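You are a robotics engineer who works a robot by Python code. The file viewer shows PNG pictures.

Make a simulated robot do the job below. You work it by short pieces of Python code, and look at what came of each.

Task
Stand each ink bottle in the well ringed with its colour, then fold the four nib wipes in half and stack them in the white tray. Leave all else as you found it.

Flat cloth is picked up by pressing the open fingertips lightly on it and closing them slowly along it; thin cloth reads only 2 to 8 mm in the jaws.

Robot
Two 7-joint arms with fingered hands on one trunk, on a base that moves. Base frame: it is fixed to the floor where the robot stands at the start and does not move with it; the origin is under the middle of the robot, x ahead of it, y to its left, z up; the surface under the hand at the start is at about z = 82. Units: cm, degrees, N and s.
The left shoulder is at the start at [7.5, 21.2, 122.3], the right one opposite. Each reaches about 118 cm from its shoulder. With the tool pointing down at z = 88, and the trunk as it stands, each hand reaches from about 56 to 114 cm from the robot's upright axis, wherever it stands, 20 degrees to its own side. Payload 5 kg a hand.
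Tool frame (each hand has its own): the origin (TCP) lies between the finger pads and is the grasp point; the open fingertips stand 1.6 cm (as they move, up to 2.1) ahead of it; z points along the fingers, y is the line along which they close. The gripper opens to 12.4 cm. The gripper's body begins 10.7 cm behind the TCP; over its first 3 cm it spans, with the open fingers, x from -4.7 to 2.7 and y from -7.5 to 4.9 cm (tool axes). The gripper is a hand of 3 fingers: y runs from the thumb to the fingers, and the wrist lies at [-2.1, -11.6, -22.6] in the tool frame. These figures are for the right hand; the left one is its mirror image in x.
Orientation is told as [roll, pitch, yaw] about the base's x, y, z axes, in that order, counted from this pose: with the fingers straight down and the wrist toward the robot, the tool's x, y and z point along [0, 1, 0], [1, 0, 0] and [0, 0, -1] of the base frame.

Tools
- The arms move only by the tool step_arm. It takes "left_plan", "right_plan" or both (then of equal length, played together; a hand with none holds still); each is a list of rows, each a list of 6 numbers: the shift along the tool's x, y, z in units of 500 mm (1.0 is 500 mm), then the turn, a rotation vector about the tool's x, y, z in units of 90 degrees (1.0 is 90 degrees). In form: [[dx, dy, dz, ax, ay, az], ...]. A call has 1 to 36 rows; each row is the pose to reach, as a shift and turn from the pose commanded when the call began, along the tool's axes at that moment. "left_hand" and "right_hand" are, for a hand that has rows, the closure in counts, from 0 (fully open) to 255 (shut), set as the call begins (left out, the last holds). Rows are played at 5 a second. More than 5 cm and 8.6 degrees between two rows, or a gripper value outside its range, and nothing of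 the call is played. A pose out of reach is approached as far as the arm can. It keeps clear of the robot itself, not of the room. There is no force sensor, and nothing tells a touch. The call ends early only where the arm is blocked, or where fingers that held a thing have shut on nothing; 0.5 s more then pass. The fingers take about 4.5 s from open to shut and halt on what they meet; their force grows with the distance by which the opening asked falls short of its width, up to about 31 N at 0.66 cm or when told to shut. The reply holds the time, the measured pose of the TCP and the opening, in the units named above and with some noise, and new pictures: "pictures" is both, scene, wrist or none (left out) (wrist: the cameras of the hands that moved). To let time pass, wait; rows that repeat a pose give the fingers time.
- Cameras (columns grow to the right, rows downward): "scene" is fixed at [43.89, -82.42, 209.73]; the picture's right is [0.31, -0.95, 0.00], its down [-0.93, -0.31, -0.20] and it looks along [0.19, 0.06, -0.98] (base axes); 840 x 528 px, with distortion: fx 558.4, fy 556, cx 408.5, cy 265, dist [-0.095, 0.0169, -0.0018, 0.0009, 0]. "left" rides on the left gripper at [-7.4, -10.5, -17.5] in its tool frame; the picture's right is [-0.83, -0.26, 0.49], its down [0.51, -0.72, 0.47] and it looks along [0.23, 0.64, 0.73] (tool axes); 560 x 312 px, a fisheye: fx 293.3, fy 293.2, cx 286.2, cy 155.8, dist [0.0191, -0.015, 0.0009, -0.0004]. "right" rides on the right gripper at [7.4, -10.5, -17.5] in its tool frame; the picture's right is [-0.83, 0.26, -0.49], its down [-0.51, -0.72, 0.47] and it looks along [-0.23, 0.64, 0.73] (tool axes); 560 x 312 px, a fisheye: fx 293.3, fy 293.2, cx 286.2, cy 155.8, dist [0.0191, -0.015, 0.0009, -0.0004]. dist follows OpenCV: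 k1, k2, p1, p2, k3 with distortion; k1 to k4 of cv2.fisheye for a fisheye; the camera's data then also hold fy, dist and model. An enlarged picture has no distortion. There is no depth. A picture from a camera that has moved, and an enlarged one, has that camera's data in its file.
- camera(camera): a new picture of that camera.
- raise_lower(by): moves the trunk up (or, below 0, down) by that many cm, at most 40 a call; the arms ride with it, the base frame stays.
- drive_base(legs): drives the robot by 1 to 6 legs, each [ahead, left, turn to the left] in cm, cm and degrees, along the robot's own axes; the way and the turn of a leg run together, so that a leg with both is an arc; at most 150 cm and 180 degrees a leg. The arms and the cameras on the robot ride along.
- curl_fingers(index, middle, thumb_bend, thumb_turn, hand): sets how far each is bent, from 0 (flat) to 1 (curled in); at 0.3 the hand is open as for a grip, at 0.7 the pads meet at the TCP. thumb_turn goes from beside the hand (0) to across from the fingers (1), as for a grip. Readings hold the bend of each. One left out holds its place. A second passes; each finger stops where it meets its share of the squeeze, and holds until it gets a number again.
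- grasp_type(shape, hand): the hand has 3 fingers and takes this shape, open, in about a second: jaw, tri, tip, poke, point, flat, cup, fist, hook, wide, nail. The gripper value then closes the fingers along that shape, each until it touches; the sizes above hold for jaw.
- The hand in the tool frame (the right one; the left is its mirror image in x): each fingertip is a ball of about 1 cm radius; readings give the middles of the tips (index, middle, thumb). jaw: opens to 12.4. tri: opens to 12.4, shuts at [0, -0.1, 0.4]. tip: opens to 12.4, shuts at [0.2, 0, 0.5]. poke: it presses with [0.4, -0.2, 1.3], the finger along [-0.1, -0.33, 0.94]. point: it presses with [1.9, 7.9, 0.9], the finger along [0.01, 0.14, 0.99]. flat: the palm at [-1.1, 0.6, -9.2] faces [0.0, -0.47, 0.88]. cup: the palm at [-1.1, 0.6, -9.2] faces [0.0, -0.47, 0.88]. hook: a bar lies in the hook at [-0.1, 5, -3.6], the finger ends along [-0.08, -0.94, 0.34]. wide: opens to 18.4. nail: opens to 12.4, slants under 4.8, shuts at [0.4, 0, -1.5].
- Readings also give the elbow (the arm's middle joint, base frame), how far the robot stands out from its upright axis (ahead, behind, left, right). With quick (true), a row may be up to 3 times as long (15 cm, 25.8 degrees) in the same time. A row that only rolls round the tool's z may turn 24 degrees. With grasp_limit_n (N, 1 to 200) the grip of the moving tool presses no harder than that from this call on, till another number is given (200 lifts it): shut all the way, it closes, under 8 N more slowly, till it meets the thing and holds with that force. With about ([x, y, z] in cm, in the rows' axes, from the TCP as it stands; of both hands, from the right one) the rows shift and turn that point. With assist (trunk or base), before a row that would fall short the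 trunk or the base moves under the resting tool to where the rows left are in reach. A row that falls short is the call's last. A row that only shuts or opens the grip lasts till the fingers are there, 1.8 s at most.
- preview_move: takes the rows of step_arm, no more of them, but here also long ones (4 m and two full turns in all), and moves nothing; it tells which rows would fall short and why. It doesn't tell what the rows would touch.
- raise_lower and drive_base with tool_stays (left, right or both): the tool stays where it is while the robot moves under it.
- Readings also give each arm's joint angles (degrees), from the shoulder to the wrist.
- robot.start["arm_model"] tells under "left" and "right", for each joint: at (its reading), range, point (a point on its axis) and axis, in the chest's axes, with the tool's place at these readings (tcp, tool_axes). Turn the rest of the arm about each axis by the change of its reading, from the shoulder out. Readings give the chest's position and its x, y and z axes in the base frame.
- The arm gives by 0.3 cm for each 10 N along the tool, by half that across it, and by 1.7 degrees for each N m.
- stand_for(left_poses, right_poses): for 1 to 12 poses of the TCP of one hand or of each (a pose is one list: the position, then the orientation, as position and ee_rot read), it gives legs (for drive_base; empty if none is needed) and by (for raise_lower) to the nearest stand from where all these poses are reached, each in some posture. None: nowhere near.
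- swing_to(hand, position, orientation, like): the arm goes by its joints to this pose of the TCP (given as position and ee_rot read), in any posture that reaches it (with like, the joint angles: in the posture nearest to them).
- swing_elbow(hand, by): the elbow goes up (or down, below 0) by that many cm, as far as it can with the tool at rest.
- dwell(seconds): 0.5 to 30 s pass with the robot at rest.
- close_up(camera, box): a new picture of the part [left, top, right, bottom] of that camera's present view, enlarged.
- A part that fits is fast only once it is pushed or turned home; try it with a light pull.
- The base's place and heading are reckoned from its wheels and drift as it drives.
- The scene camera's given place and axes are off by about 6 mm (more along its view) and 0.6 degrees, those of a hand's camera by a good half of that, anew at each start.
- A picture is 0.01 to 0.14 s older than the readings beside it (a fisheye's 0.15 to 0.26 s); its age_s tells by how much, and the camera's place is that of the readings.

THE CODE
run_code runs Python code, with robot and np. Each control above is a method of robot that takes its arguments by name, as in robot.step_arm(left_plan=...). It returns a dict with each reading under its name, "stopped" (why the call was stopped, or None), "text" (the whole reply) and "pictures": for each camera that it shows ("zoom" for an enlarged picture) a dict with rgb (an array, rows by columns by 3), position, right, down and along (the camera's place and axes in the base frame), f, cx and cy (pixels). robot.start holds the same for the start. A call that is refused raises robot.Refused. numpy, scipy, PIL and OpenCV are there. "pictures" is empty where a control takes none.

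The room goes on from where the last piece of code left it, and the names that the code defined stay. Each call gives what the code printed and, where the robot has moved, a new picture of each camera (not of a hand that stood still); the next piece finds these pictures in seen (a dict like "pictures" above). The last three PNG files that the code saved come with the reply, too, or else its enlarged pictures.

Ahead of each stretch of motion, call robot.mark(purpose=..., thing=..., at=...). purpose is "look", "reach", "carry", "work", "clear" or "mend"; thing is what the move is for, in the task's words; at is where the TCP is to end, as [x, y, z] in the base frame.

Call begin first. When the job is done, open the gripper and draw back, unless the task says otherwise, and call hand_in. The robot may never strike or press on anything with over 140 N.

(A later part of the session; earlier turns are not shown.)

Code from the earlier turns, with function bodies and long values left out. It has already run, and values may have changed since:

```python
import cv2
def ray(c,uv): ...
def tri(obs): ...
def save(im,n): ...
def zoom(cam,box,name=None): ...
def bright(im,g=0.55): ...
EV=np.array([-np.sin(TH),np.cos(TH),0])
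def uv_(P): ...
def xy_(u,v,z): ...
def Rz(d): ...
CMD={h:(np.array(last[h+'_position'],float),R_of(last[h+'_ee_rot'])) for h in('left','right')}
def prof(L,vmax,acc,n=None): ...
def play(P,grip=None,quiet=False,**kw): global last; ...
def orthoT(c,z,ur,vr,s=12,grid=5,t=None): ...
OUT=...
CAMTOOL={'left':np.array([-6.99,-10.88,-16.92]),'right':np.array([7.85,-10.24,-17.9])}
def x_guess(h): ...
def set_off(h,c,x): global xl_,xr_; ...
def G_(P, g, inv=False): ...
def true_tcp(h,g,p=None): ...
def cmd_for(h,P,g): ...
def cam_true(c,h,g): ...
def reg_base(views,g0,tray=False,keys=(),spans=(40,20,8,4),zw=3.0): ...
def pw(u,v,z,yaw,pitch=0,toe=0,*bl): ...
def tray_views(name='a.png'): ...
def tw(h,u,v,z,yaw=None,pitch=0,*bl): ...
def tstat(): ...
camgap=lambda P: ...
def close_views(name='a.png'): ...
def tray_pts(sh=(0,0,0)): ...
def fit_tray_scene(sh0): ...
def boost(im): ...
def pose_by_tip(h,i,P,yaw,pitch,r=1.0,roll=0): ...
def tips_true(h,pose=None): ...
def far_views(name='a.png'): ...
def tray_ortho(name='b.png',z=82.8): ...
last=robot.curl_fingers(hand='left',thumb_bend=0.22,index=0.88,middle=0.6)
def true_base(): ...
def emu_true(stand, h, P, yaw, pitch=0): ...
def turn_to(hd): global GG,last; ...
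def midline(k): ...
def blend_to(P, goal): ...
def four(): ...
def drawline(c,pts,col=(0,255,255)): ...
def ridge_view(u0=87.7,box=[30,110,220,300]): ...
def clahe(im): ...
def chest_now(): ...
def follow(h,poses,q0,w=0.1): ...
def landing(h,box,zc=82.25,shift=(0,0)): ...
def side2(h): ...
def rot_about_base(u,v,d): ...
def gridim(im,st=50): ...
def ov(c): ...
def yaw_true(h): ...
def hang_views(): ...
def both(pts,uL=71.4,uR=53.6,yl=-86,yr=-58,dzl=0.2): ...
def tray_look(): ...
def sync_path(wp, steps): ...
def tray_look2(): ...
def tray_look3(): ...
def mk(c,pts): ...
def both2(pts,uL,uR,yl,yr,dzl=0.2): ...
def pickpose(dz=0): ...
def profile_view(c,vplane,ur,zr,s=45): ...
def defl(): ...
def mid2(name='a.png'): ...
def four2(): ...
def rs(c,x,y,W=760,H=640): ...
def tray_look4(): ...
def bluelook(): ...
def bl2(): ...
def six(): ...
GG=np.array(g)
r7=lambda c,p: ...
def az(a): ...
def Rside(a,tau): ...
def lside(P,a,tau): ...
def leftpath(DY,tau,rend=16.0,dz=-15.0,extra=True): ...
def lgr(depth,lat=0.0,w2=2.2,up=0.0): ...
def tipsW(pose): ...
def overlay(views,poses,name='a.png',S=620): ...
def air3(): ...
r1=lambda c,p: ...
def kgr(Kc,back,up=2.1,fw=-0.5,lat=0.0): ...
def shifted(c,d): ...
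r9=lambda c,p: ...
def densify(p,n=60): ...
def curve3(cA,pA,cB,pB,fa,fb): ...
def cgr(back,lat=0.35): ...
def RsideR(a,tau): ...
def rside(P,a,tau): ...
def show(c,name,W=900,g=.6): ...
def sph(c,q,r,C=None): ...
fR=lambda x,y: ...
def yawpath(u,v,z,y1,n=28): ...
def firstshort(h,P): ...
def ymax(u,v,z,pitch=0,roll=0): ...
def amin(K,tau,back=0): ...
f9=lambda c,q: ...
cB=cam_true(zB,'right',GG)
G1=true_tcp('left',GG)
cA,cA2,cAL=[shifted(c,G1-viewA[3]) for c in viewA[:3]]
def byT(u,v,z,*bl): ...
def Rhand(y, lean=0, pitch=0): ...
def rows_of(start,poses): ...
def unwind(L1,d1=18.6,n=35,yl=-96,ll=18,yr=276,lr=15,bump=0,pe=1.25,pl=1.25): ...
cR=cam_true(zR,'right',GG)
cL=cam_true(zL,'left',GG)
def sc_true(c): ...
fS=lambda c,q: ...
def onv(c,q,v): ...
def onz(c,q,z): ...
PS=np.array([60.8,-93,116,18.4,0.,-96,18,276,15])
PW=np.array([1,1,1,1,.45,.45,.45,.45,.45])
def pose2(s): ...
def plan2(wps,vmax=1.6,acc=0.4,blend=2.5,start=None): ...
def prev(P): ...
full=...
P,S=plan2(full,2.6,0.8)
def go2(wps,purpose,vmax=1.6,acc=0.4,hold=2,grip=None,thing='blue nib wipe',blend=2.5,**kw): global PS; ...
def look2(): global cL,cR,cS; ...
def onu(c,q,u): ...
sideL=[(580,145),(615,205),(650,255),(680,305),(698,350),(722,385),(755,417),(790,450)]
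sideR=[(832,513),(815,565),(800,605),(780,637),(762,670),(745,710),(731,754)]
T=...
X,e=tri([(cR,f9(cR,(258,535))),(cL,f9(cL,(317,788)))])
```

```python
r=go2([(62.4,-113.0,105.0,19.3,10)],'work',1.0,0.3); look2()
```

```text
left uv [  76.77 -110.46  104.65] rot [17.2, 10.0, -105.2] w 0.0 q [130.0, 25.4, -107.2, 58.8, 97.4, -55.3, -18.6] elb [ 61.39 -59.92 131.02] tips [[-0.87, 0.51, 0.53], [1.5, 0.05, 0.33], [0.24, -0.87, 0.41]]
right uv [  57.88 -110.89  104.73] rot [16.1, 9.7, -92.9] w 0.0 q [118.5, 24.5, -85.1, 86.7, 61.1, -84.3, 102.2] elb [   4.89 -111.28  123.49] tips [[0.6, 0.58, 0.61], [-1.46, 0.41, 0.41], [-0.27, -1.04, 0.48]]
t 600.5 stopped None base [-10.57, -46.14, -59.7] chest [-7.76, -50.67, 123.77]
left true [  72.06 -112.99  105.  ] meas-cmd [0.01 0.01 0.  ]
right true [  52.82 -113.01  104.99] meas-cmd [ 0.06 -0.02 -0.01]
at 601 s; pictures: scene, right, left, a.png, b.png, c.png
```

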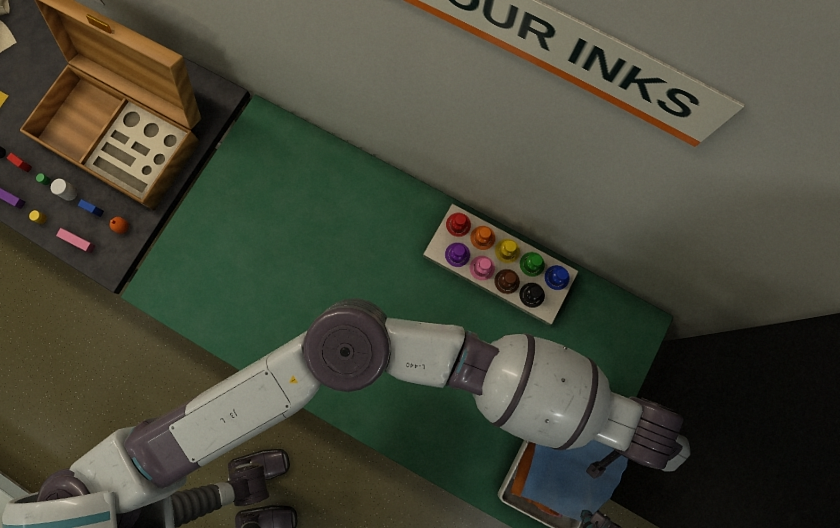

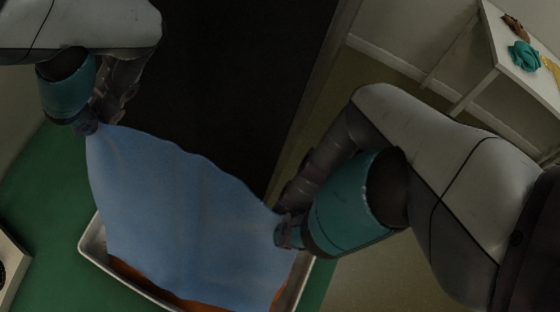

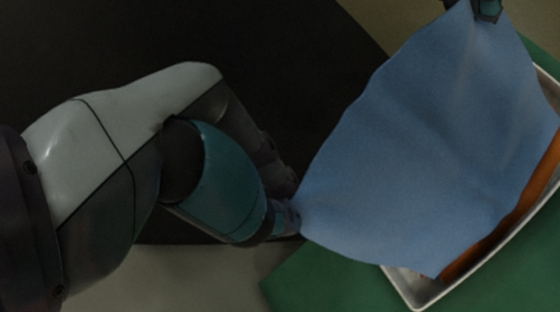

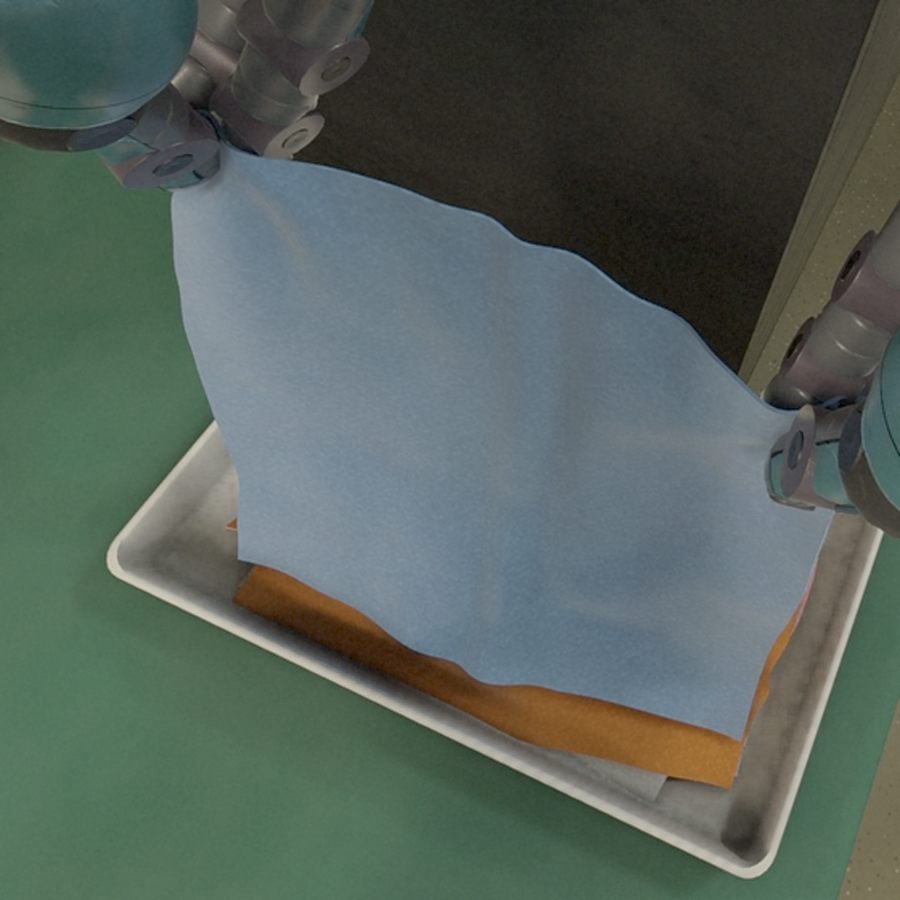

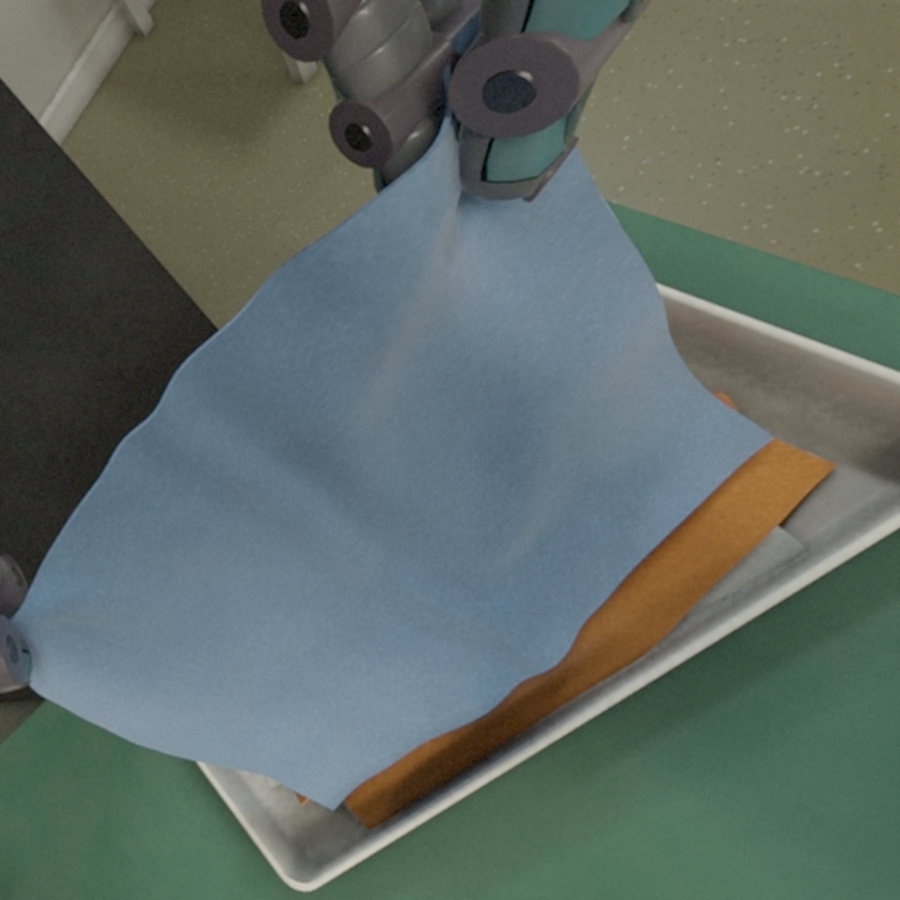

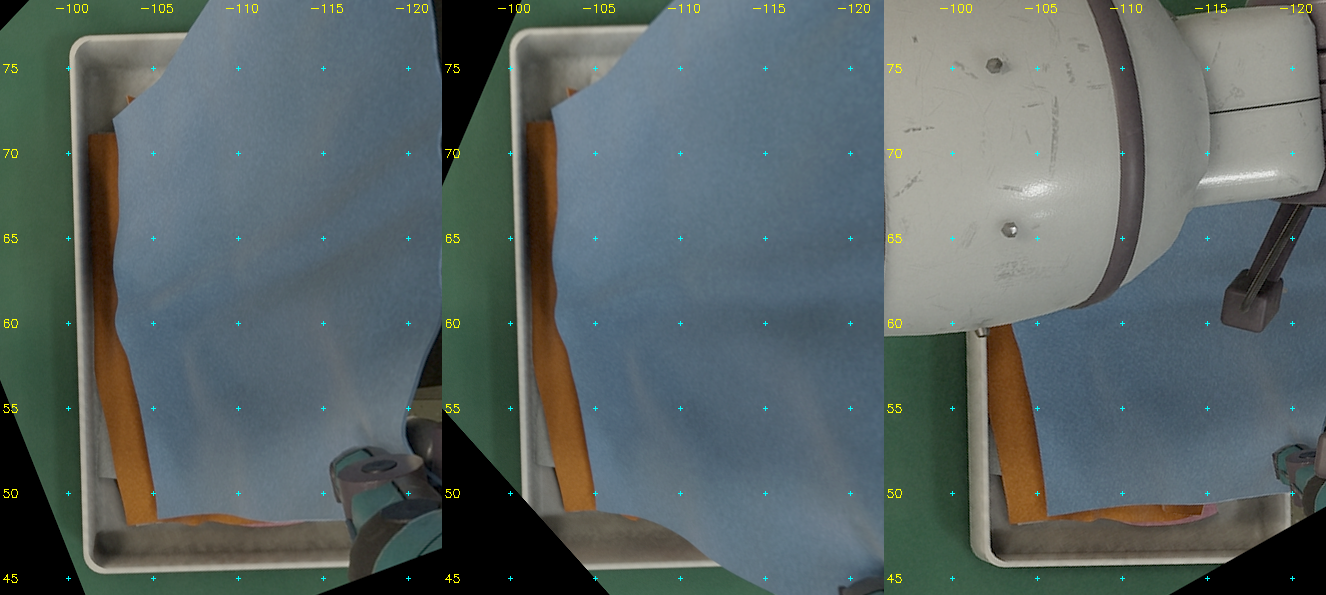

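```python
X,e=tri([(cA,f9(cA,(188,172))),(cB,f9(cB,(158,205)))]); RL=Rz(GG[2])@Rhand(90); print('tip a',(RL.T@(X-G1)).round(2),e)
X,e=tri([(cA,f9(cA,(248,178))),(cB,f9(cB,(222,213)))]); print('tip b',(RL.T@(X-G1)).round(2),e)
X,e=tri([(cA,f9(cA,(250,205))),(cB,f9(cB,(230,250)))]); print('tip c',(RL.T@(X-G1)).round(2),e)
QS=np.r_[uv_(true_tcp('left',GG,CMD['left'][0])),uv_(true_tcp('right',GG,CMD['right'][0])),10,-96,18,276,15]
QW=np.r_[[.707]*6,[.45]*5]
def pose3(s): return {'left':(cmd_for('left',xy_(*s[:3]),GG),Rhand(s[7],s[8],s[6])),'right':(cmd_for('right',xy_(*s[3:6]),GG),Rhand(s[9],s[10],s[6]))}
def plan3(wps,vmax=1.6,acc=0.4,blend=2.5):
    X=[QS.copy()]
    for w in wps: X.append(np.r_[w,X[-1][len(w):]])
    X=np.array(X)*QW; pts=[X[0]]
    for i in range(1,len(X)-1):
        a=X[i]-X[i-1];b=X[i+1]-X[i];la=np.linalg.norm(a);lb=np.linalg.norm(b)
        A=X[i]-a/la*min(blend,la*(1 if i==1 else .5));Bq=X[i]+b/lb*min(blend,lb*(1 if i==len(X)-2 else .5))
        for t in np.linspace(0,1,15): pts.append((1-t)**2*A+2*t*(1-t)*X[i]+t*t*Bq)
    pts.append(X[-1]); pts=np.array(pts); s=np.r_[0,np.cumsum(np.linalg.norm(np.diff(pts,axis=0),axis=1))]
    f=prof(s[-1],vmax,acc); Ss=[np.array([np.interp(q,s,pts[:,i]) for i in range(11)])/QW for q in f*s[-1]]
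    Q=[pose3(x) for x in Ss]
    return {h:[q[h] for q in Q] for h in('left','right')},Ss
def go3(wps,purpose,vmax=1.6,acc=0.4,hold=2,grip=None,thing='blue nib wipe',blend=2.5,**kw):
    global QS
    P,Ss=plan3(wps,vmax,acc,blend); t=prev(P)
    if 'fall short' in t or camgap(P)<4.6: print('NOT MOVED',t,camgap(P)); return
    for h in P: P[h]=P[h]+[P[h][-1]]*hold
    robot.mark(purpose=purpose,thing=thing,at=[float(x) for x in P['right'][-1][0]])
    r=play(P,grip,**kw); QS=Ss[-1]; tstat(); return r
fold=[(71.5,-115.9,98.3,52.4,-118.3,96.8,6),(70.6,-109.9,94.0,51.55,-113.2,92.9,-22),(70.0,-105.6,89.3,50.95,-109.3,89.0,-36)]
P,Ss=plan3(fold,1.4,0.4); print(len(Ss),prev(P),camgap(P),[round(float(np.linalg.norm(s[:3]-s[3:6])),1) for s in Ss[::3]])
HP=np.array([[0,-2.2,0.4],[0,-4.3,-3],[0,-7.5,-8],[-4.7,-7.5,-10.7],[-4.7,-7.5,-13.7],[2.7,-7.5,-10.7],[-2.1,-16,-22.6],[-7,-11.6,-22.6],[7.4,-12,-17.5],[-2.6,0.5,1.2],[0,-1.1,1.6]])
for h in P:
    H=HP*([-1,1,1] if h=='left' else 1); p,R=P[h][-1]
    print(h,np.array([uv_(true_tcp(h,GG,p)+Rz(GG[2])@R@x) for x in H]).round(1).tolist())
```

```text
tip a [ 1.03  0.83 -0.4 ] [0.11, 0.11]
tip b [1.43 0.25 1.01] [0.15, 0.15]
tip c [0.6  0.44 1.66] [0.0, 0.0]
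26 every row is in reach 8.07012416704113 [19.3, 19.3, 19.3, 19.3, 19.3, 19.4, 19.4, 19.4, 19.4]
left [[70.4, -104.1, 87.7], [69.5, -100.4, 89.0], [68.3, -94.9, 90.9], [71.9, -92.8, 94.4], [71.0, -91.1, 96.6], [64.9, -93.6, 92.1], [66.7, -79.3, 97.6], [70.9, -82.3, 101.6], [58.9, -86.5, 93.1], [72.8, -106.4, 89.5], [70.6, -105.7, 87.5]]
right [[50.8, -107.7, 87.4], [49.7, -104.2, 88.9], [48.1, -98.9, 91.0], [42.9, -98.5, 92.4], [42.1, -96.9, 94.8], [50.0, -96.8, 93.6], [41.4, -84.6, 97.4], [37.2, -89.3, 99.2], [52.3, -88.4, 97.0], [48.8, -111.0, 87.9], [51.2, -109.3, 87.1]]
at 601 s; pictures: scene
```

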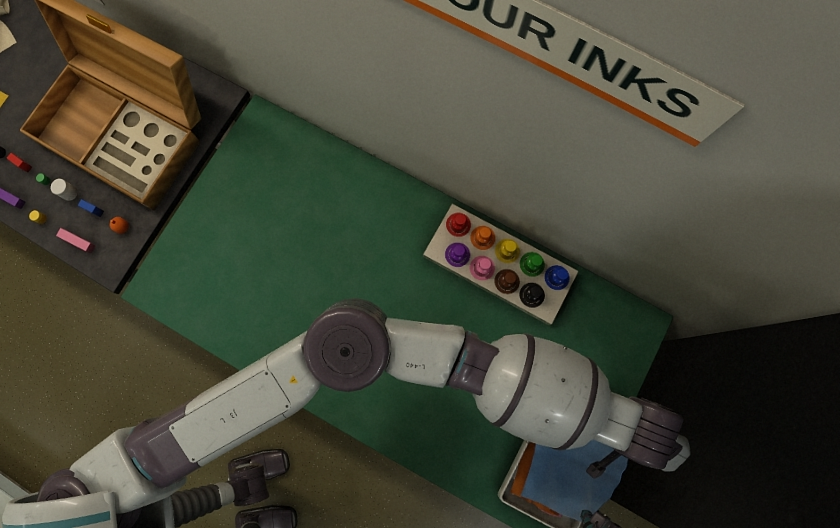

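```python
fold=[(71.8,-115.8,98.3,52.3,-118.3,96.8,6),(71.1,-109.6,94.0,51.5,-113.2,92.9,-22),(70.6,-105.3,89.4,50.95,-109.3,89.1,-36)]
r=go3(fold,'work',1.4,0.4)
def look3():
    global cR,cL,cS
    zR=zoom('right',[60,60,330,312]); zL=zoom('left',[260,0,560,280]); cR=cam_true(zR,'right',GG); cL=cam_true(zL,'left',GG); cS=zoom('scene',[470,350,650,528])
    show(zR,'a.png',900,.55); show(zL,'b.png',900,.55)
    save(np.hstack([bright(orthoT(c,85,(44,79),(-122,-96),17),.65) for c in (cR,cL,cS)]),'c.png')
look3()
```

```text
left uv [  75.03 -102.82   89.09] rot [22.4, -35.7, -106.8] w 0.0 q [87.2, 50.8, -73.2, 90.3, 19.2, -11.3, 34.8] elb [ 64.41 -36.99 106.79] tips [[-0.82, 0.32, 0.59], [1.52, 0.05, 0.36], [0.24, -0.87, 0.41]]
right uv [  55.86 -107.29   88.83] rot [10.5, -35.5, -91.4] w 0.0 q [111.1, 16.1, -110.0, 97.7, 12.1, -99.8, 124.0] elb [  10.78 -107.98  115.91] tips [[0.53, 0.53, 0.49], [-1.46, 0.41, 0.41], [-0.27, -1.04, 0.48]]
t 606.2 stopped None base [-10.58, -46.14, -59.7] chest [-7.78, -50.68, 123.76]
left true [  70.61 -105.29   89.44] meas-cmd [0.01 0.01 0.04]
right true [  50.93 -109.34   89.09] meas-cmd [-0.02 -0.04 -0.01]
at 606 s; pictures: scene, right, left, a.png, b.png, c.png
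```

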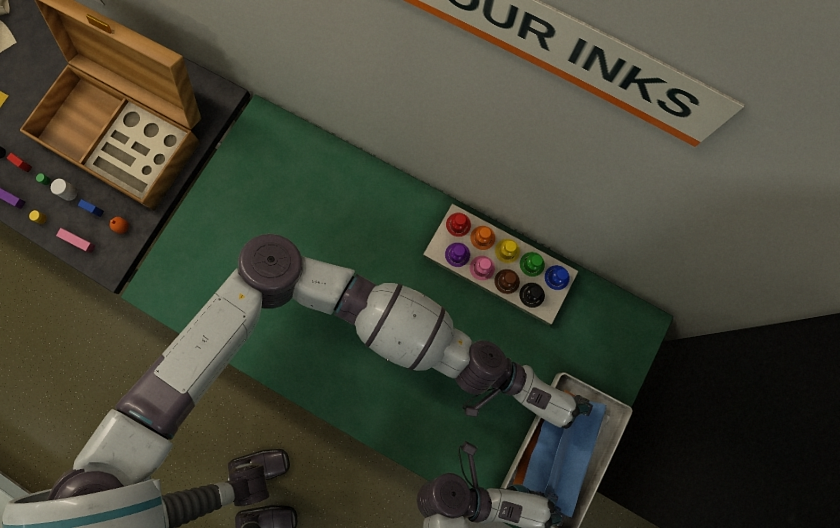

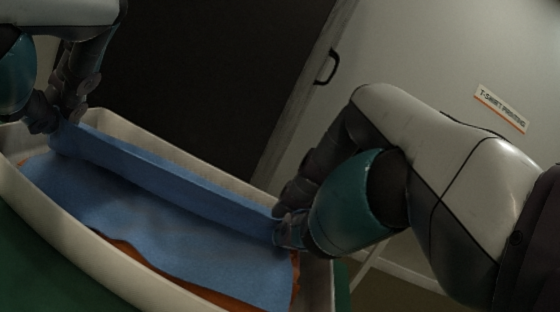

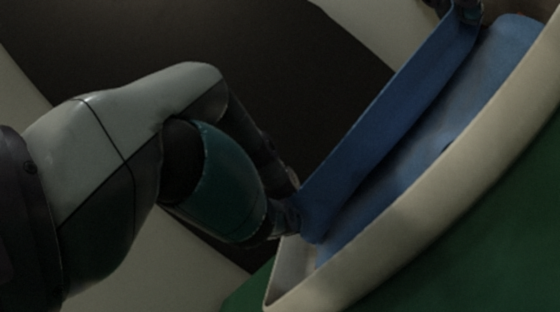

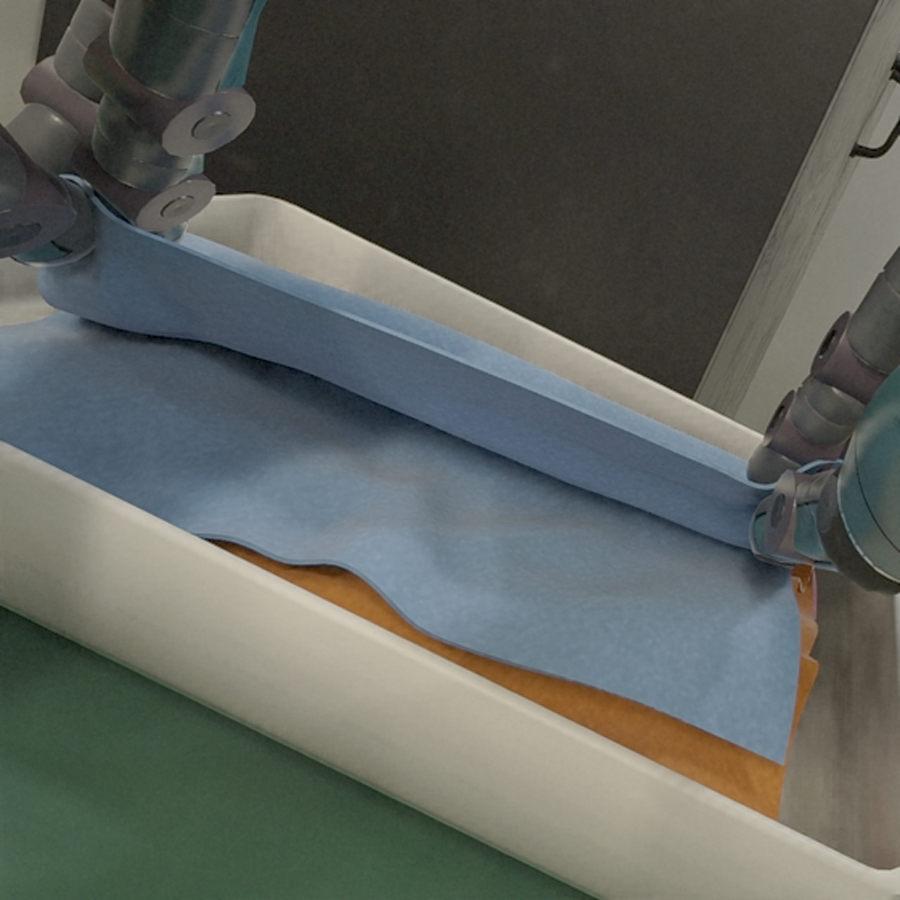

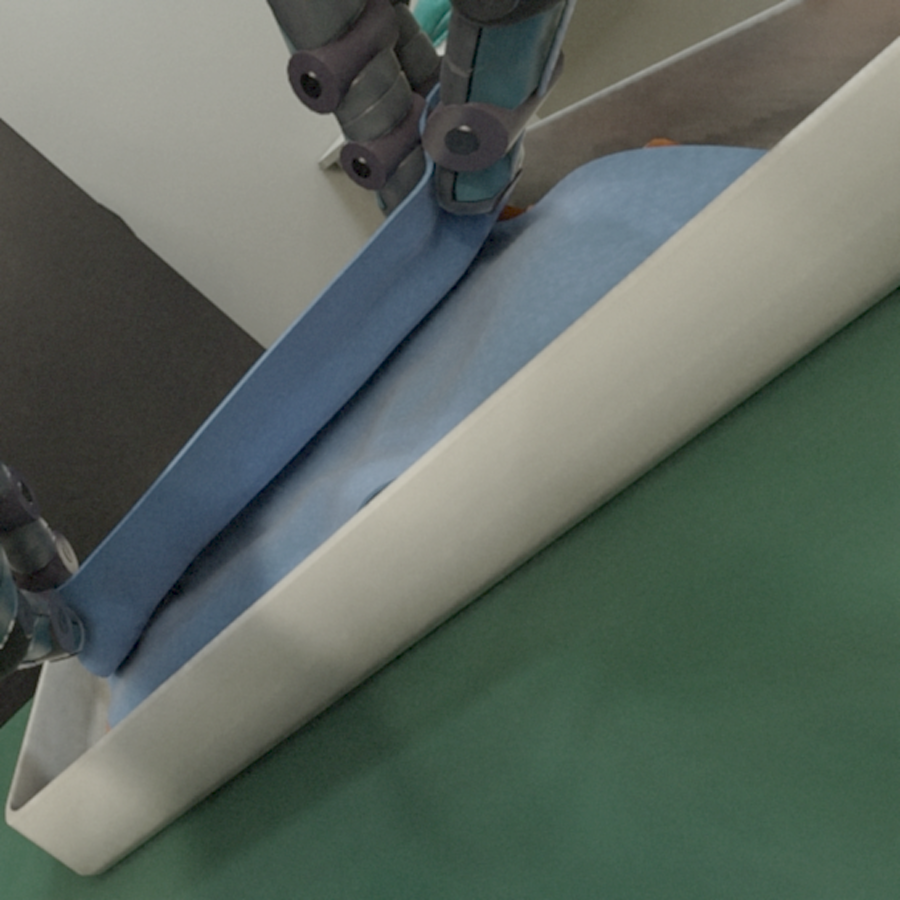

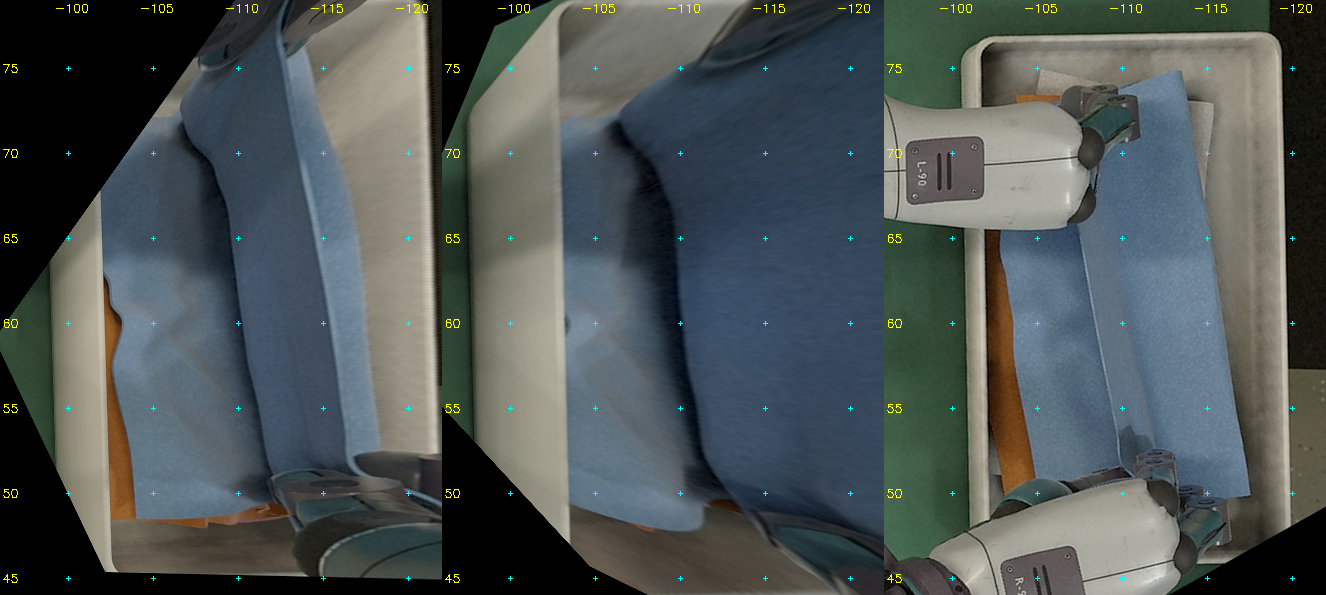

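```python
for k in OUT:
    Pq=np.array([uv_(p) for p in OUT[k][0]]); r_=cv2.minAreaRect(Pq[:,:2].astype(np.float32)); print(k,np.round(r_[0],1),np.round(r_[1],2),round(r_[2],1))
zS=zoom('scene',[505,385,625,528]); im=bright(zS['rgb'],.55); print(im.shape); k=1300/im.shape[1]; save(cv2.resize(im,None,fx=k,fy=k,interpolation=cv2.INTER_CUBIC),'a.png'); kS=k
save(bright(orthoT(zS,85,(45,78),(-121,-99),30,grid=2),.6),'b.png')
```

```text
white [ 57.1 -48.7] [25.61 25.94] 89.5
pink [ 86.1 -48.2] [25.58 25.83] 87.3
blue [ 86.1 -19.6] [25.93 25.63] 0.5
orange [ 56.5 -19.6] [25.62 25.91] 86.1
(526, 840, 3)
at 606 s; pictures: a.png, b.png
```

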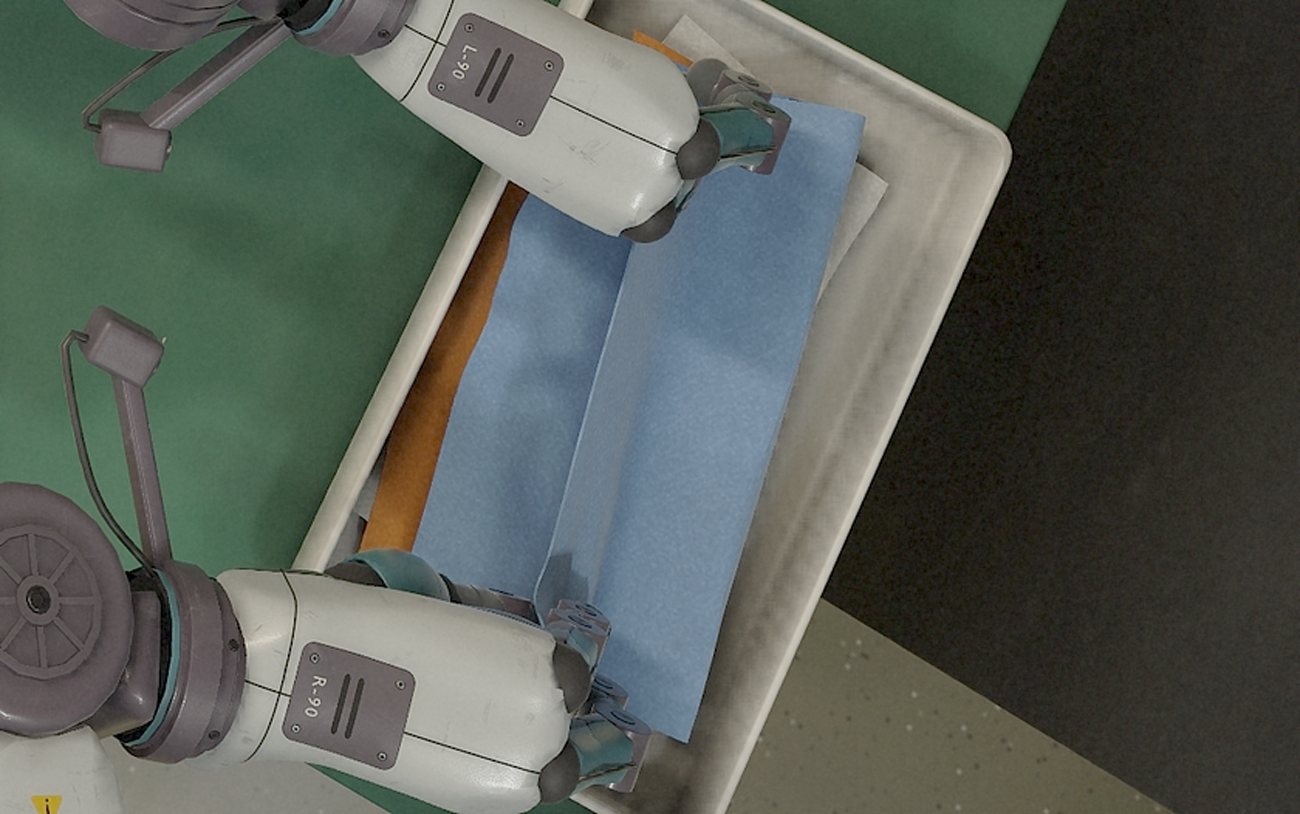

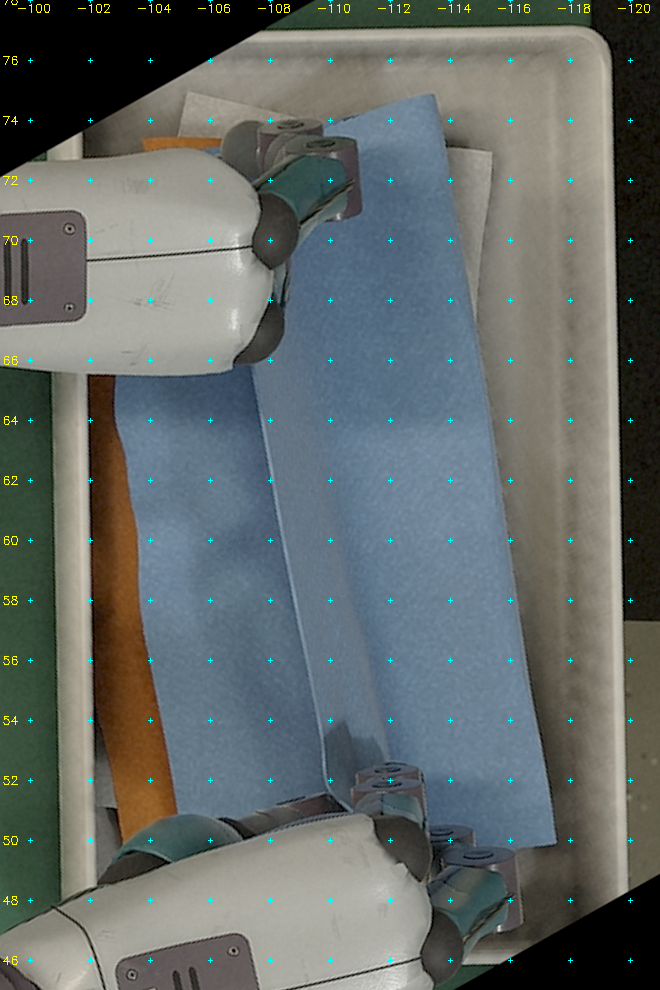

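```python
r=go3([(70.6,-103.9,88.4,50.9,-107.7,88.0,-38)],'work',0.5,0.2); look3()
zS=zoom('scene',[505,385,625,528]); save(bright(orthoT(zS,85,(45,78),(-121,-99),30,grid=2),.6),'c.png')
```

```text
left uv [  74.89 -101.49   88.14] rot [22.9, -37.4, -107.0] w 0.0 q [81.5, 51.3, -67.7, 91.2, 15.6, -9.8, 35.2] elb [ 63.46 -35.35 104.7 ] tips [[-0.82, 0.32, 0.59], [1.52, 0.05, 0.36], [0.24, -0.87, 0.41]]
right uv [  55.78 -105.7    87.73] rot [10.2, -37.8, -91.2] w 0.0 q [110.3, 14.3, -111.8, 97.6, 10.3, -102.3, 125.5] elb [  11.92 -107.14  115.21] tips [[0.53, 0.53, 0.49], [-1.46, 0.41, 0.41], [-0.27, -1.04, 0.48]]
t 608.1 stopped None base [-10.58, -46.14, -59.7] chest [-7.79, -50.65, 123.83]
left true [  70.51 -103.95   88.49] meas-cmd [-0.09 -0.03  0.09]
right true [  50.91 -107.74   87.99] meas-cmd [ 0.   -0.04 -0.01]
at 608 s; pictures: scene, right, left, a.png, b.png, c.png
```

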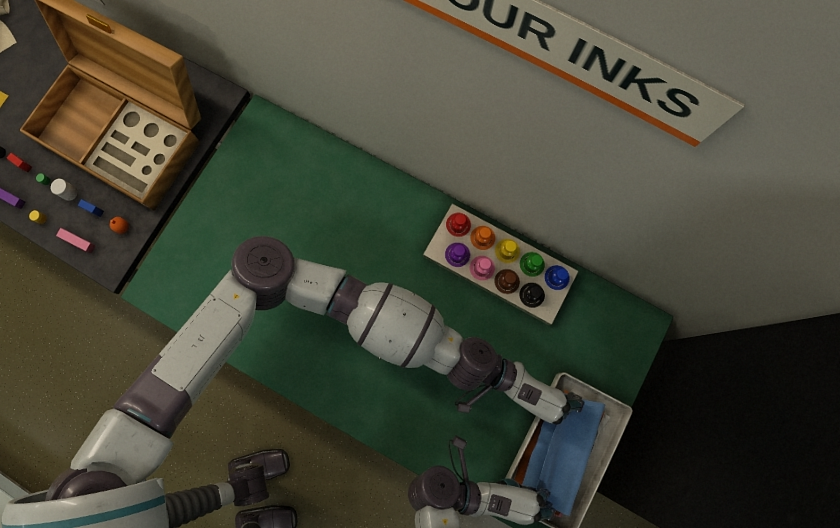

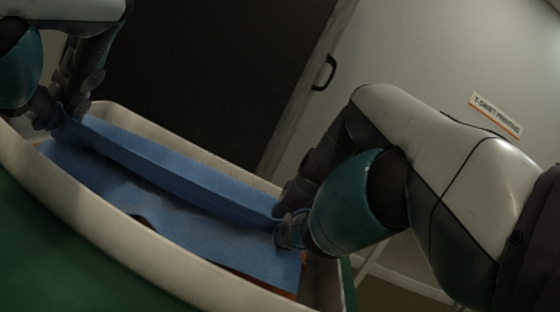

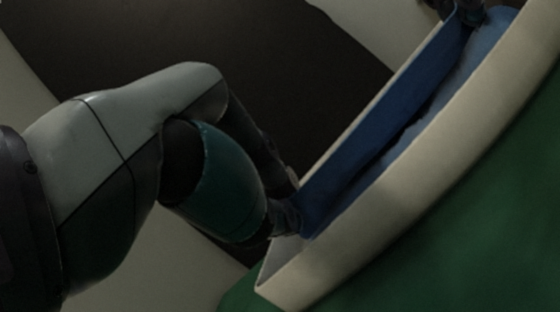

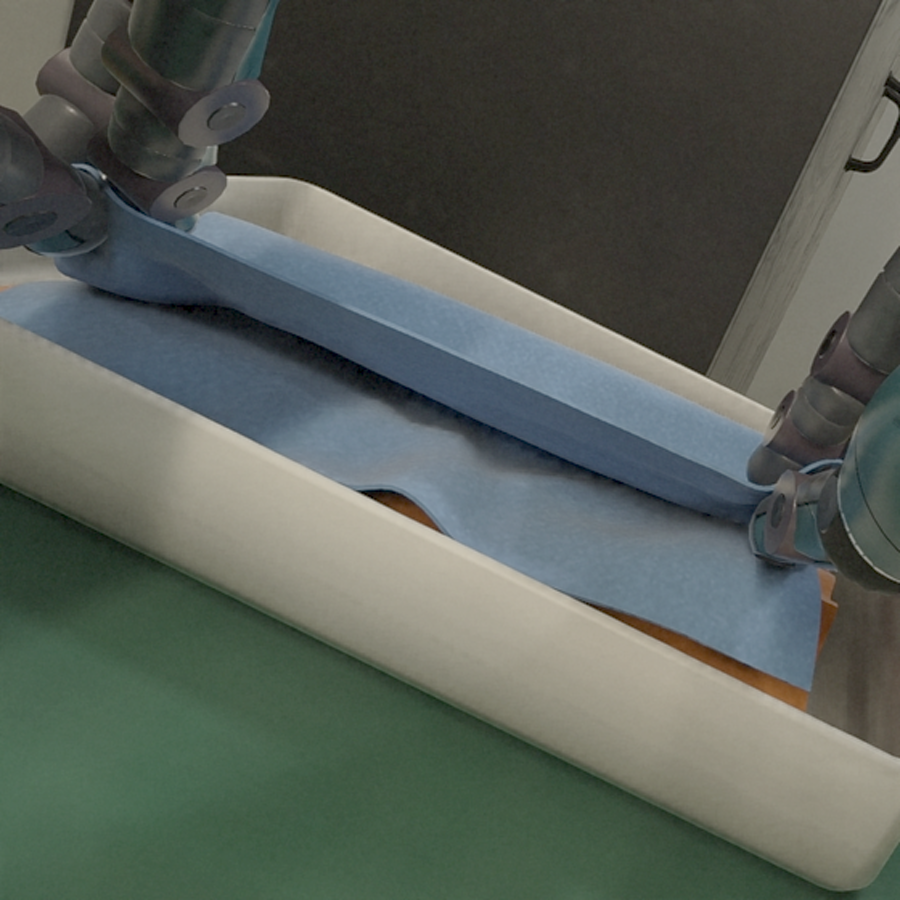

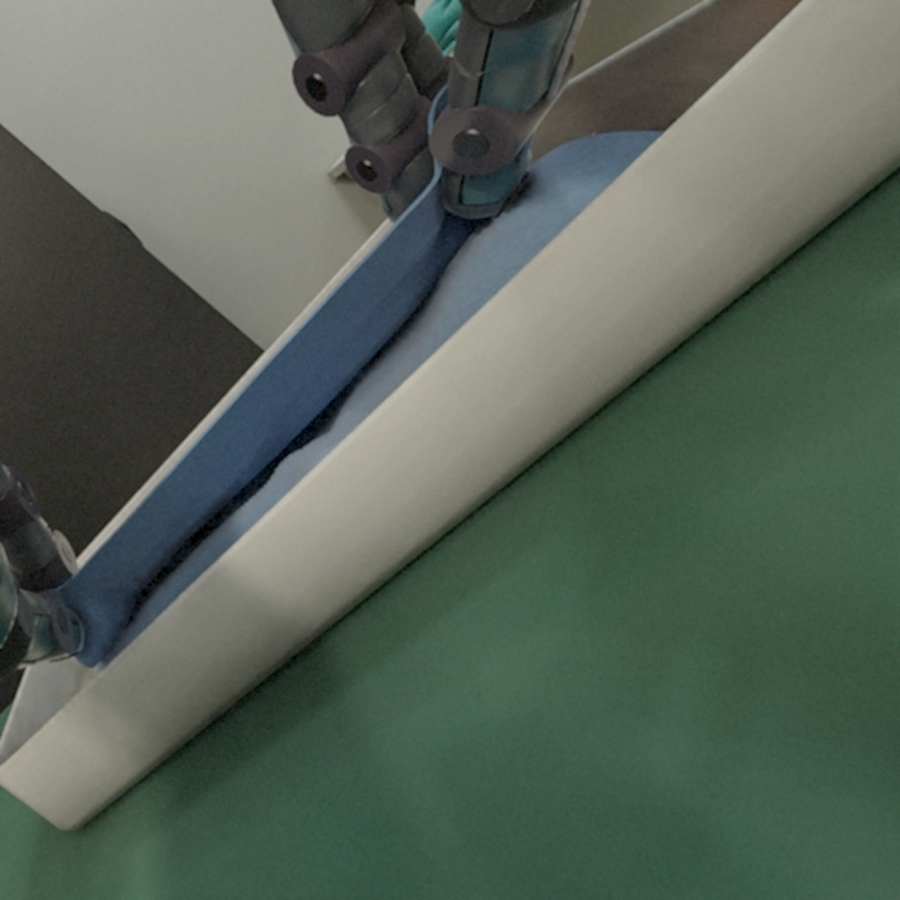

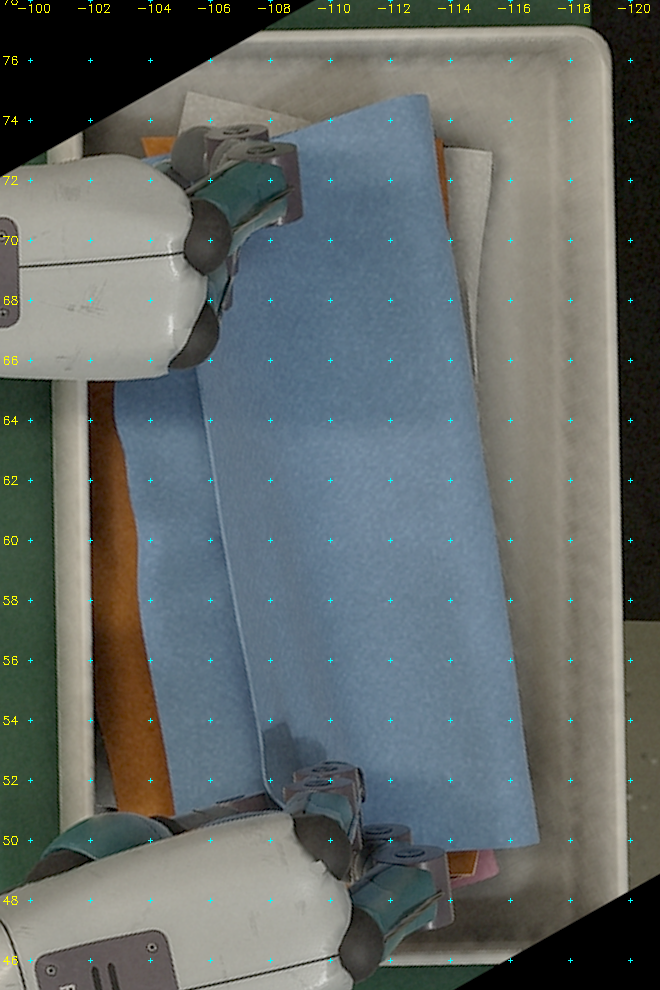

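```python
r=go3([(70.6,-103.55,88.45,50.9,-107.05,88.05,-38)],'work',0.4,0.2,hold=0)
P={}
for h in CMD:
    p0,R0=CMD[h]; pa=p0+R0@np.array([0,0.85,0])
    seq=[p0+(pa-p0)*t for t in(0.1,0.35,0.6,0.85,1,1)]
    out=-Rz(-GG[2])@(-EV*np.sin(np.radians(42))-np.array([0,0,np.cos(np.radians(42))]))
    seq+=[pa+out*7*t for t in prof(7,0.9,0.25)]
    P[h]=[(p,R0) for p in seq+[seq[-1]]*2]
t=prev(P); print(t,len(P['left']),uv_(out))
if 'fall short' not in t:
    robot.mark(purpose='clear',thing='blue nib wipe',at=[float(x) for x in P['right'][-1][0]])
    r=play(P,{'left':203,'right':203}); tstat()
    look3(); zS=zoom('scene',[505,385,625,528]); save(bright(orthoT(zS,85,(45,78),(-121,-99),30,grid=2),.6),'c.png')
```

```text
left uv [  74.93 -101.07   88.11] rot [22.9, -37.4, -107.0] w 0.0 q [81.2, 51.8, -67.5, 91.6, 15.5, -9.8, 35.3] elb [ 63.49 -34.91 104.73] tips [[-0.82, 0.32, 0.59], [1.52, 0.05, 0.36], [0.24, -0.87, 0.41]]
right uv [  55.81 -104.98   87.74] rot [10.2, -37.8, -91.2] w 0.0 q [110.0, 13.9, -111.5, 98.0, 10.2, -103.1, 125.4] elb [  12.21 -106.97  115.01] tips [[0.53, 0.53, 0.49], [-1.46, 0.41, 0.41], [-0.27, -1.04, 0.48]]
t 609.2 stopped None base [-10.57, -46.14, -59.7] chest [-7.77, -50.65, 123.83]
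left true [  70.57 -103.53   88.46] meas-cmd [-0.03  0.02  0.01]
right true [  50.97 -107.02   88.  ] meas-cmd [ 0.07  0.01 -0.05]
every row is in reach 20 [-0.02  0.67  0.74]
left uv [ 74.69 -97.05  93.84] rot [22.9, -37.5, -107.0] w 2.43 q [85.8, 58.9, -70.0, 99.5, 20.4, -12.1, 35.4] elb [ 64.57 -30.54 109.11] tips [[-0.81, 2.24, 0.53], [1.56, 2.29, 0.5], [-0.03, -2.44, 0.37]]
right uv [  55.75 -101.01   93.53] rot [10.2, -37.8, -91.2] w 2.66 q [113.3, 12.6, -108.4, 103.2, 13.6, -109.1, 123.4] elb [  13.47 -106.6   117.7 ] tips [[0.8, 2.3, 0.55], [-1.58, 2.2, 0.39], [0.0, -2.44, 0.27]]
t 614.0 stopped None base [-10.58, -46.14, -59.7] chest [-7.78, -50.67, 123.73]
left true [ 70.48 -99.51  94.19] meas-cmd [-0.02  0.03  0.02]
right true [  51.05 -103.06   93.79] meas-cmd [ 0.06 -0.04  0.02]
at 614 s; pictures: scene, right, left, a.png, b.png, c.png
```

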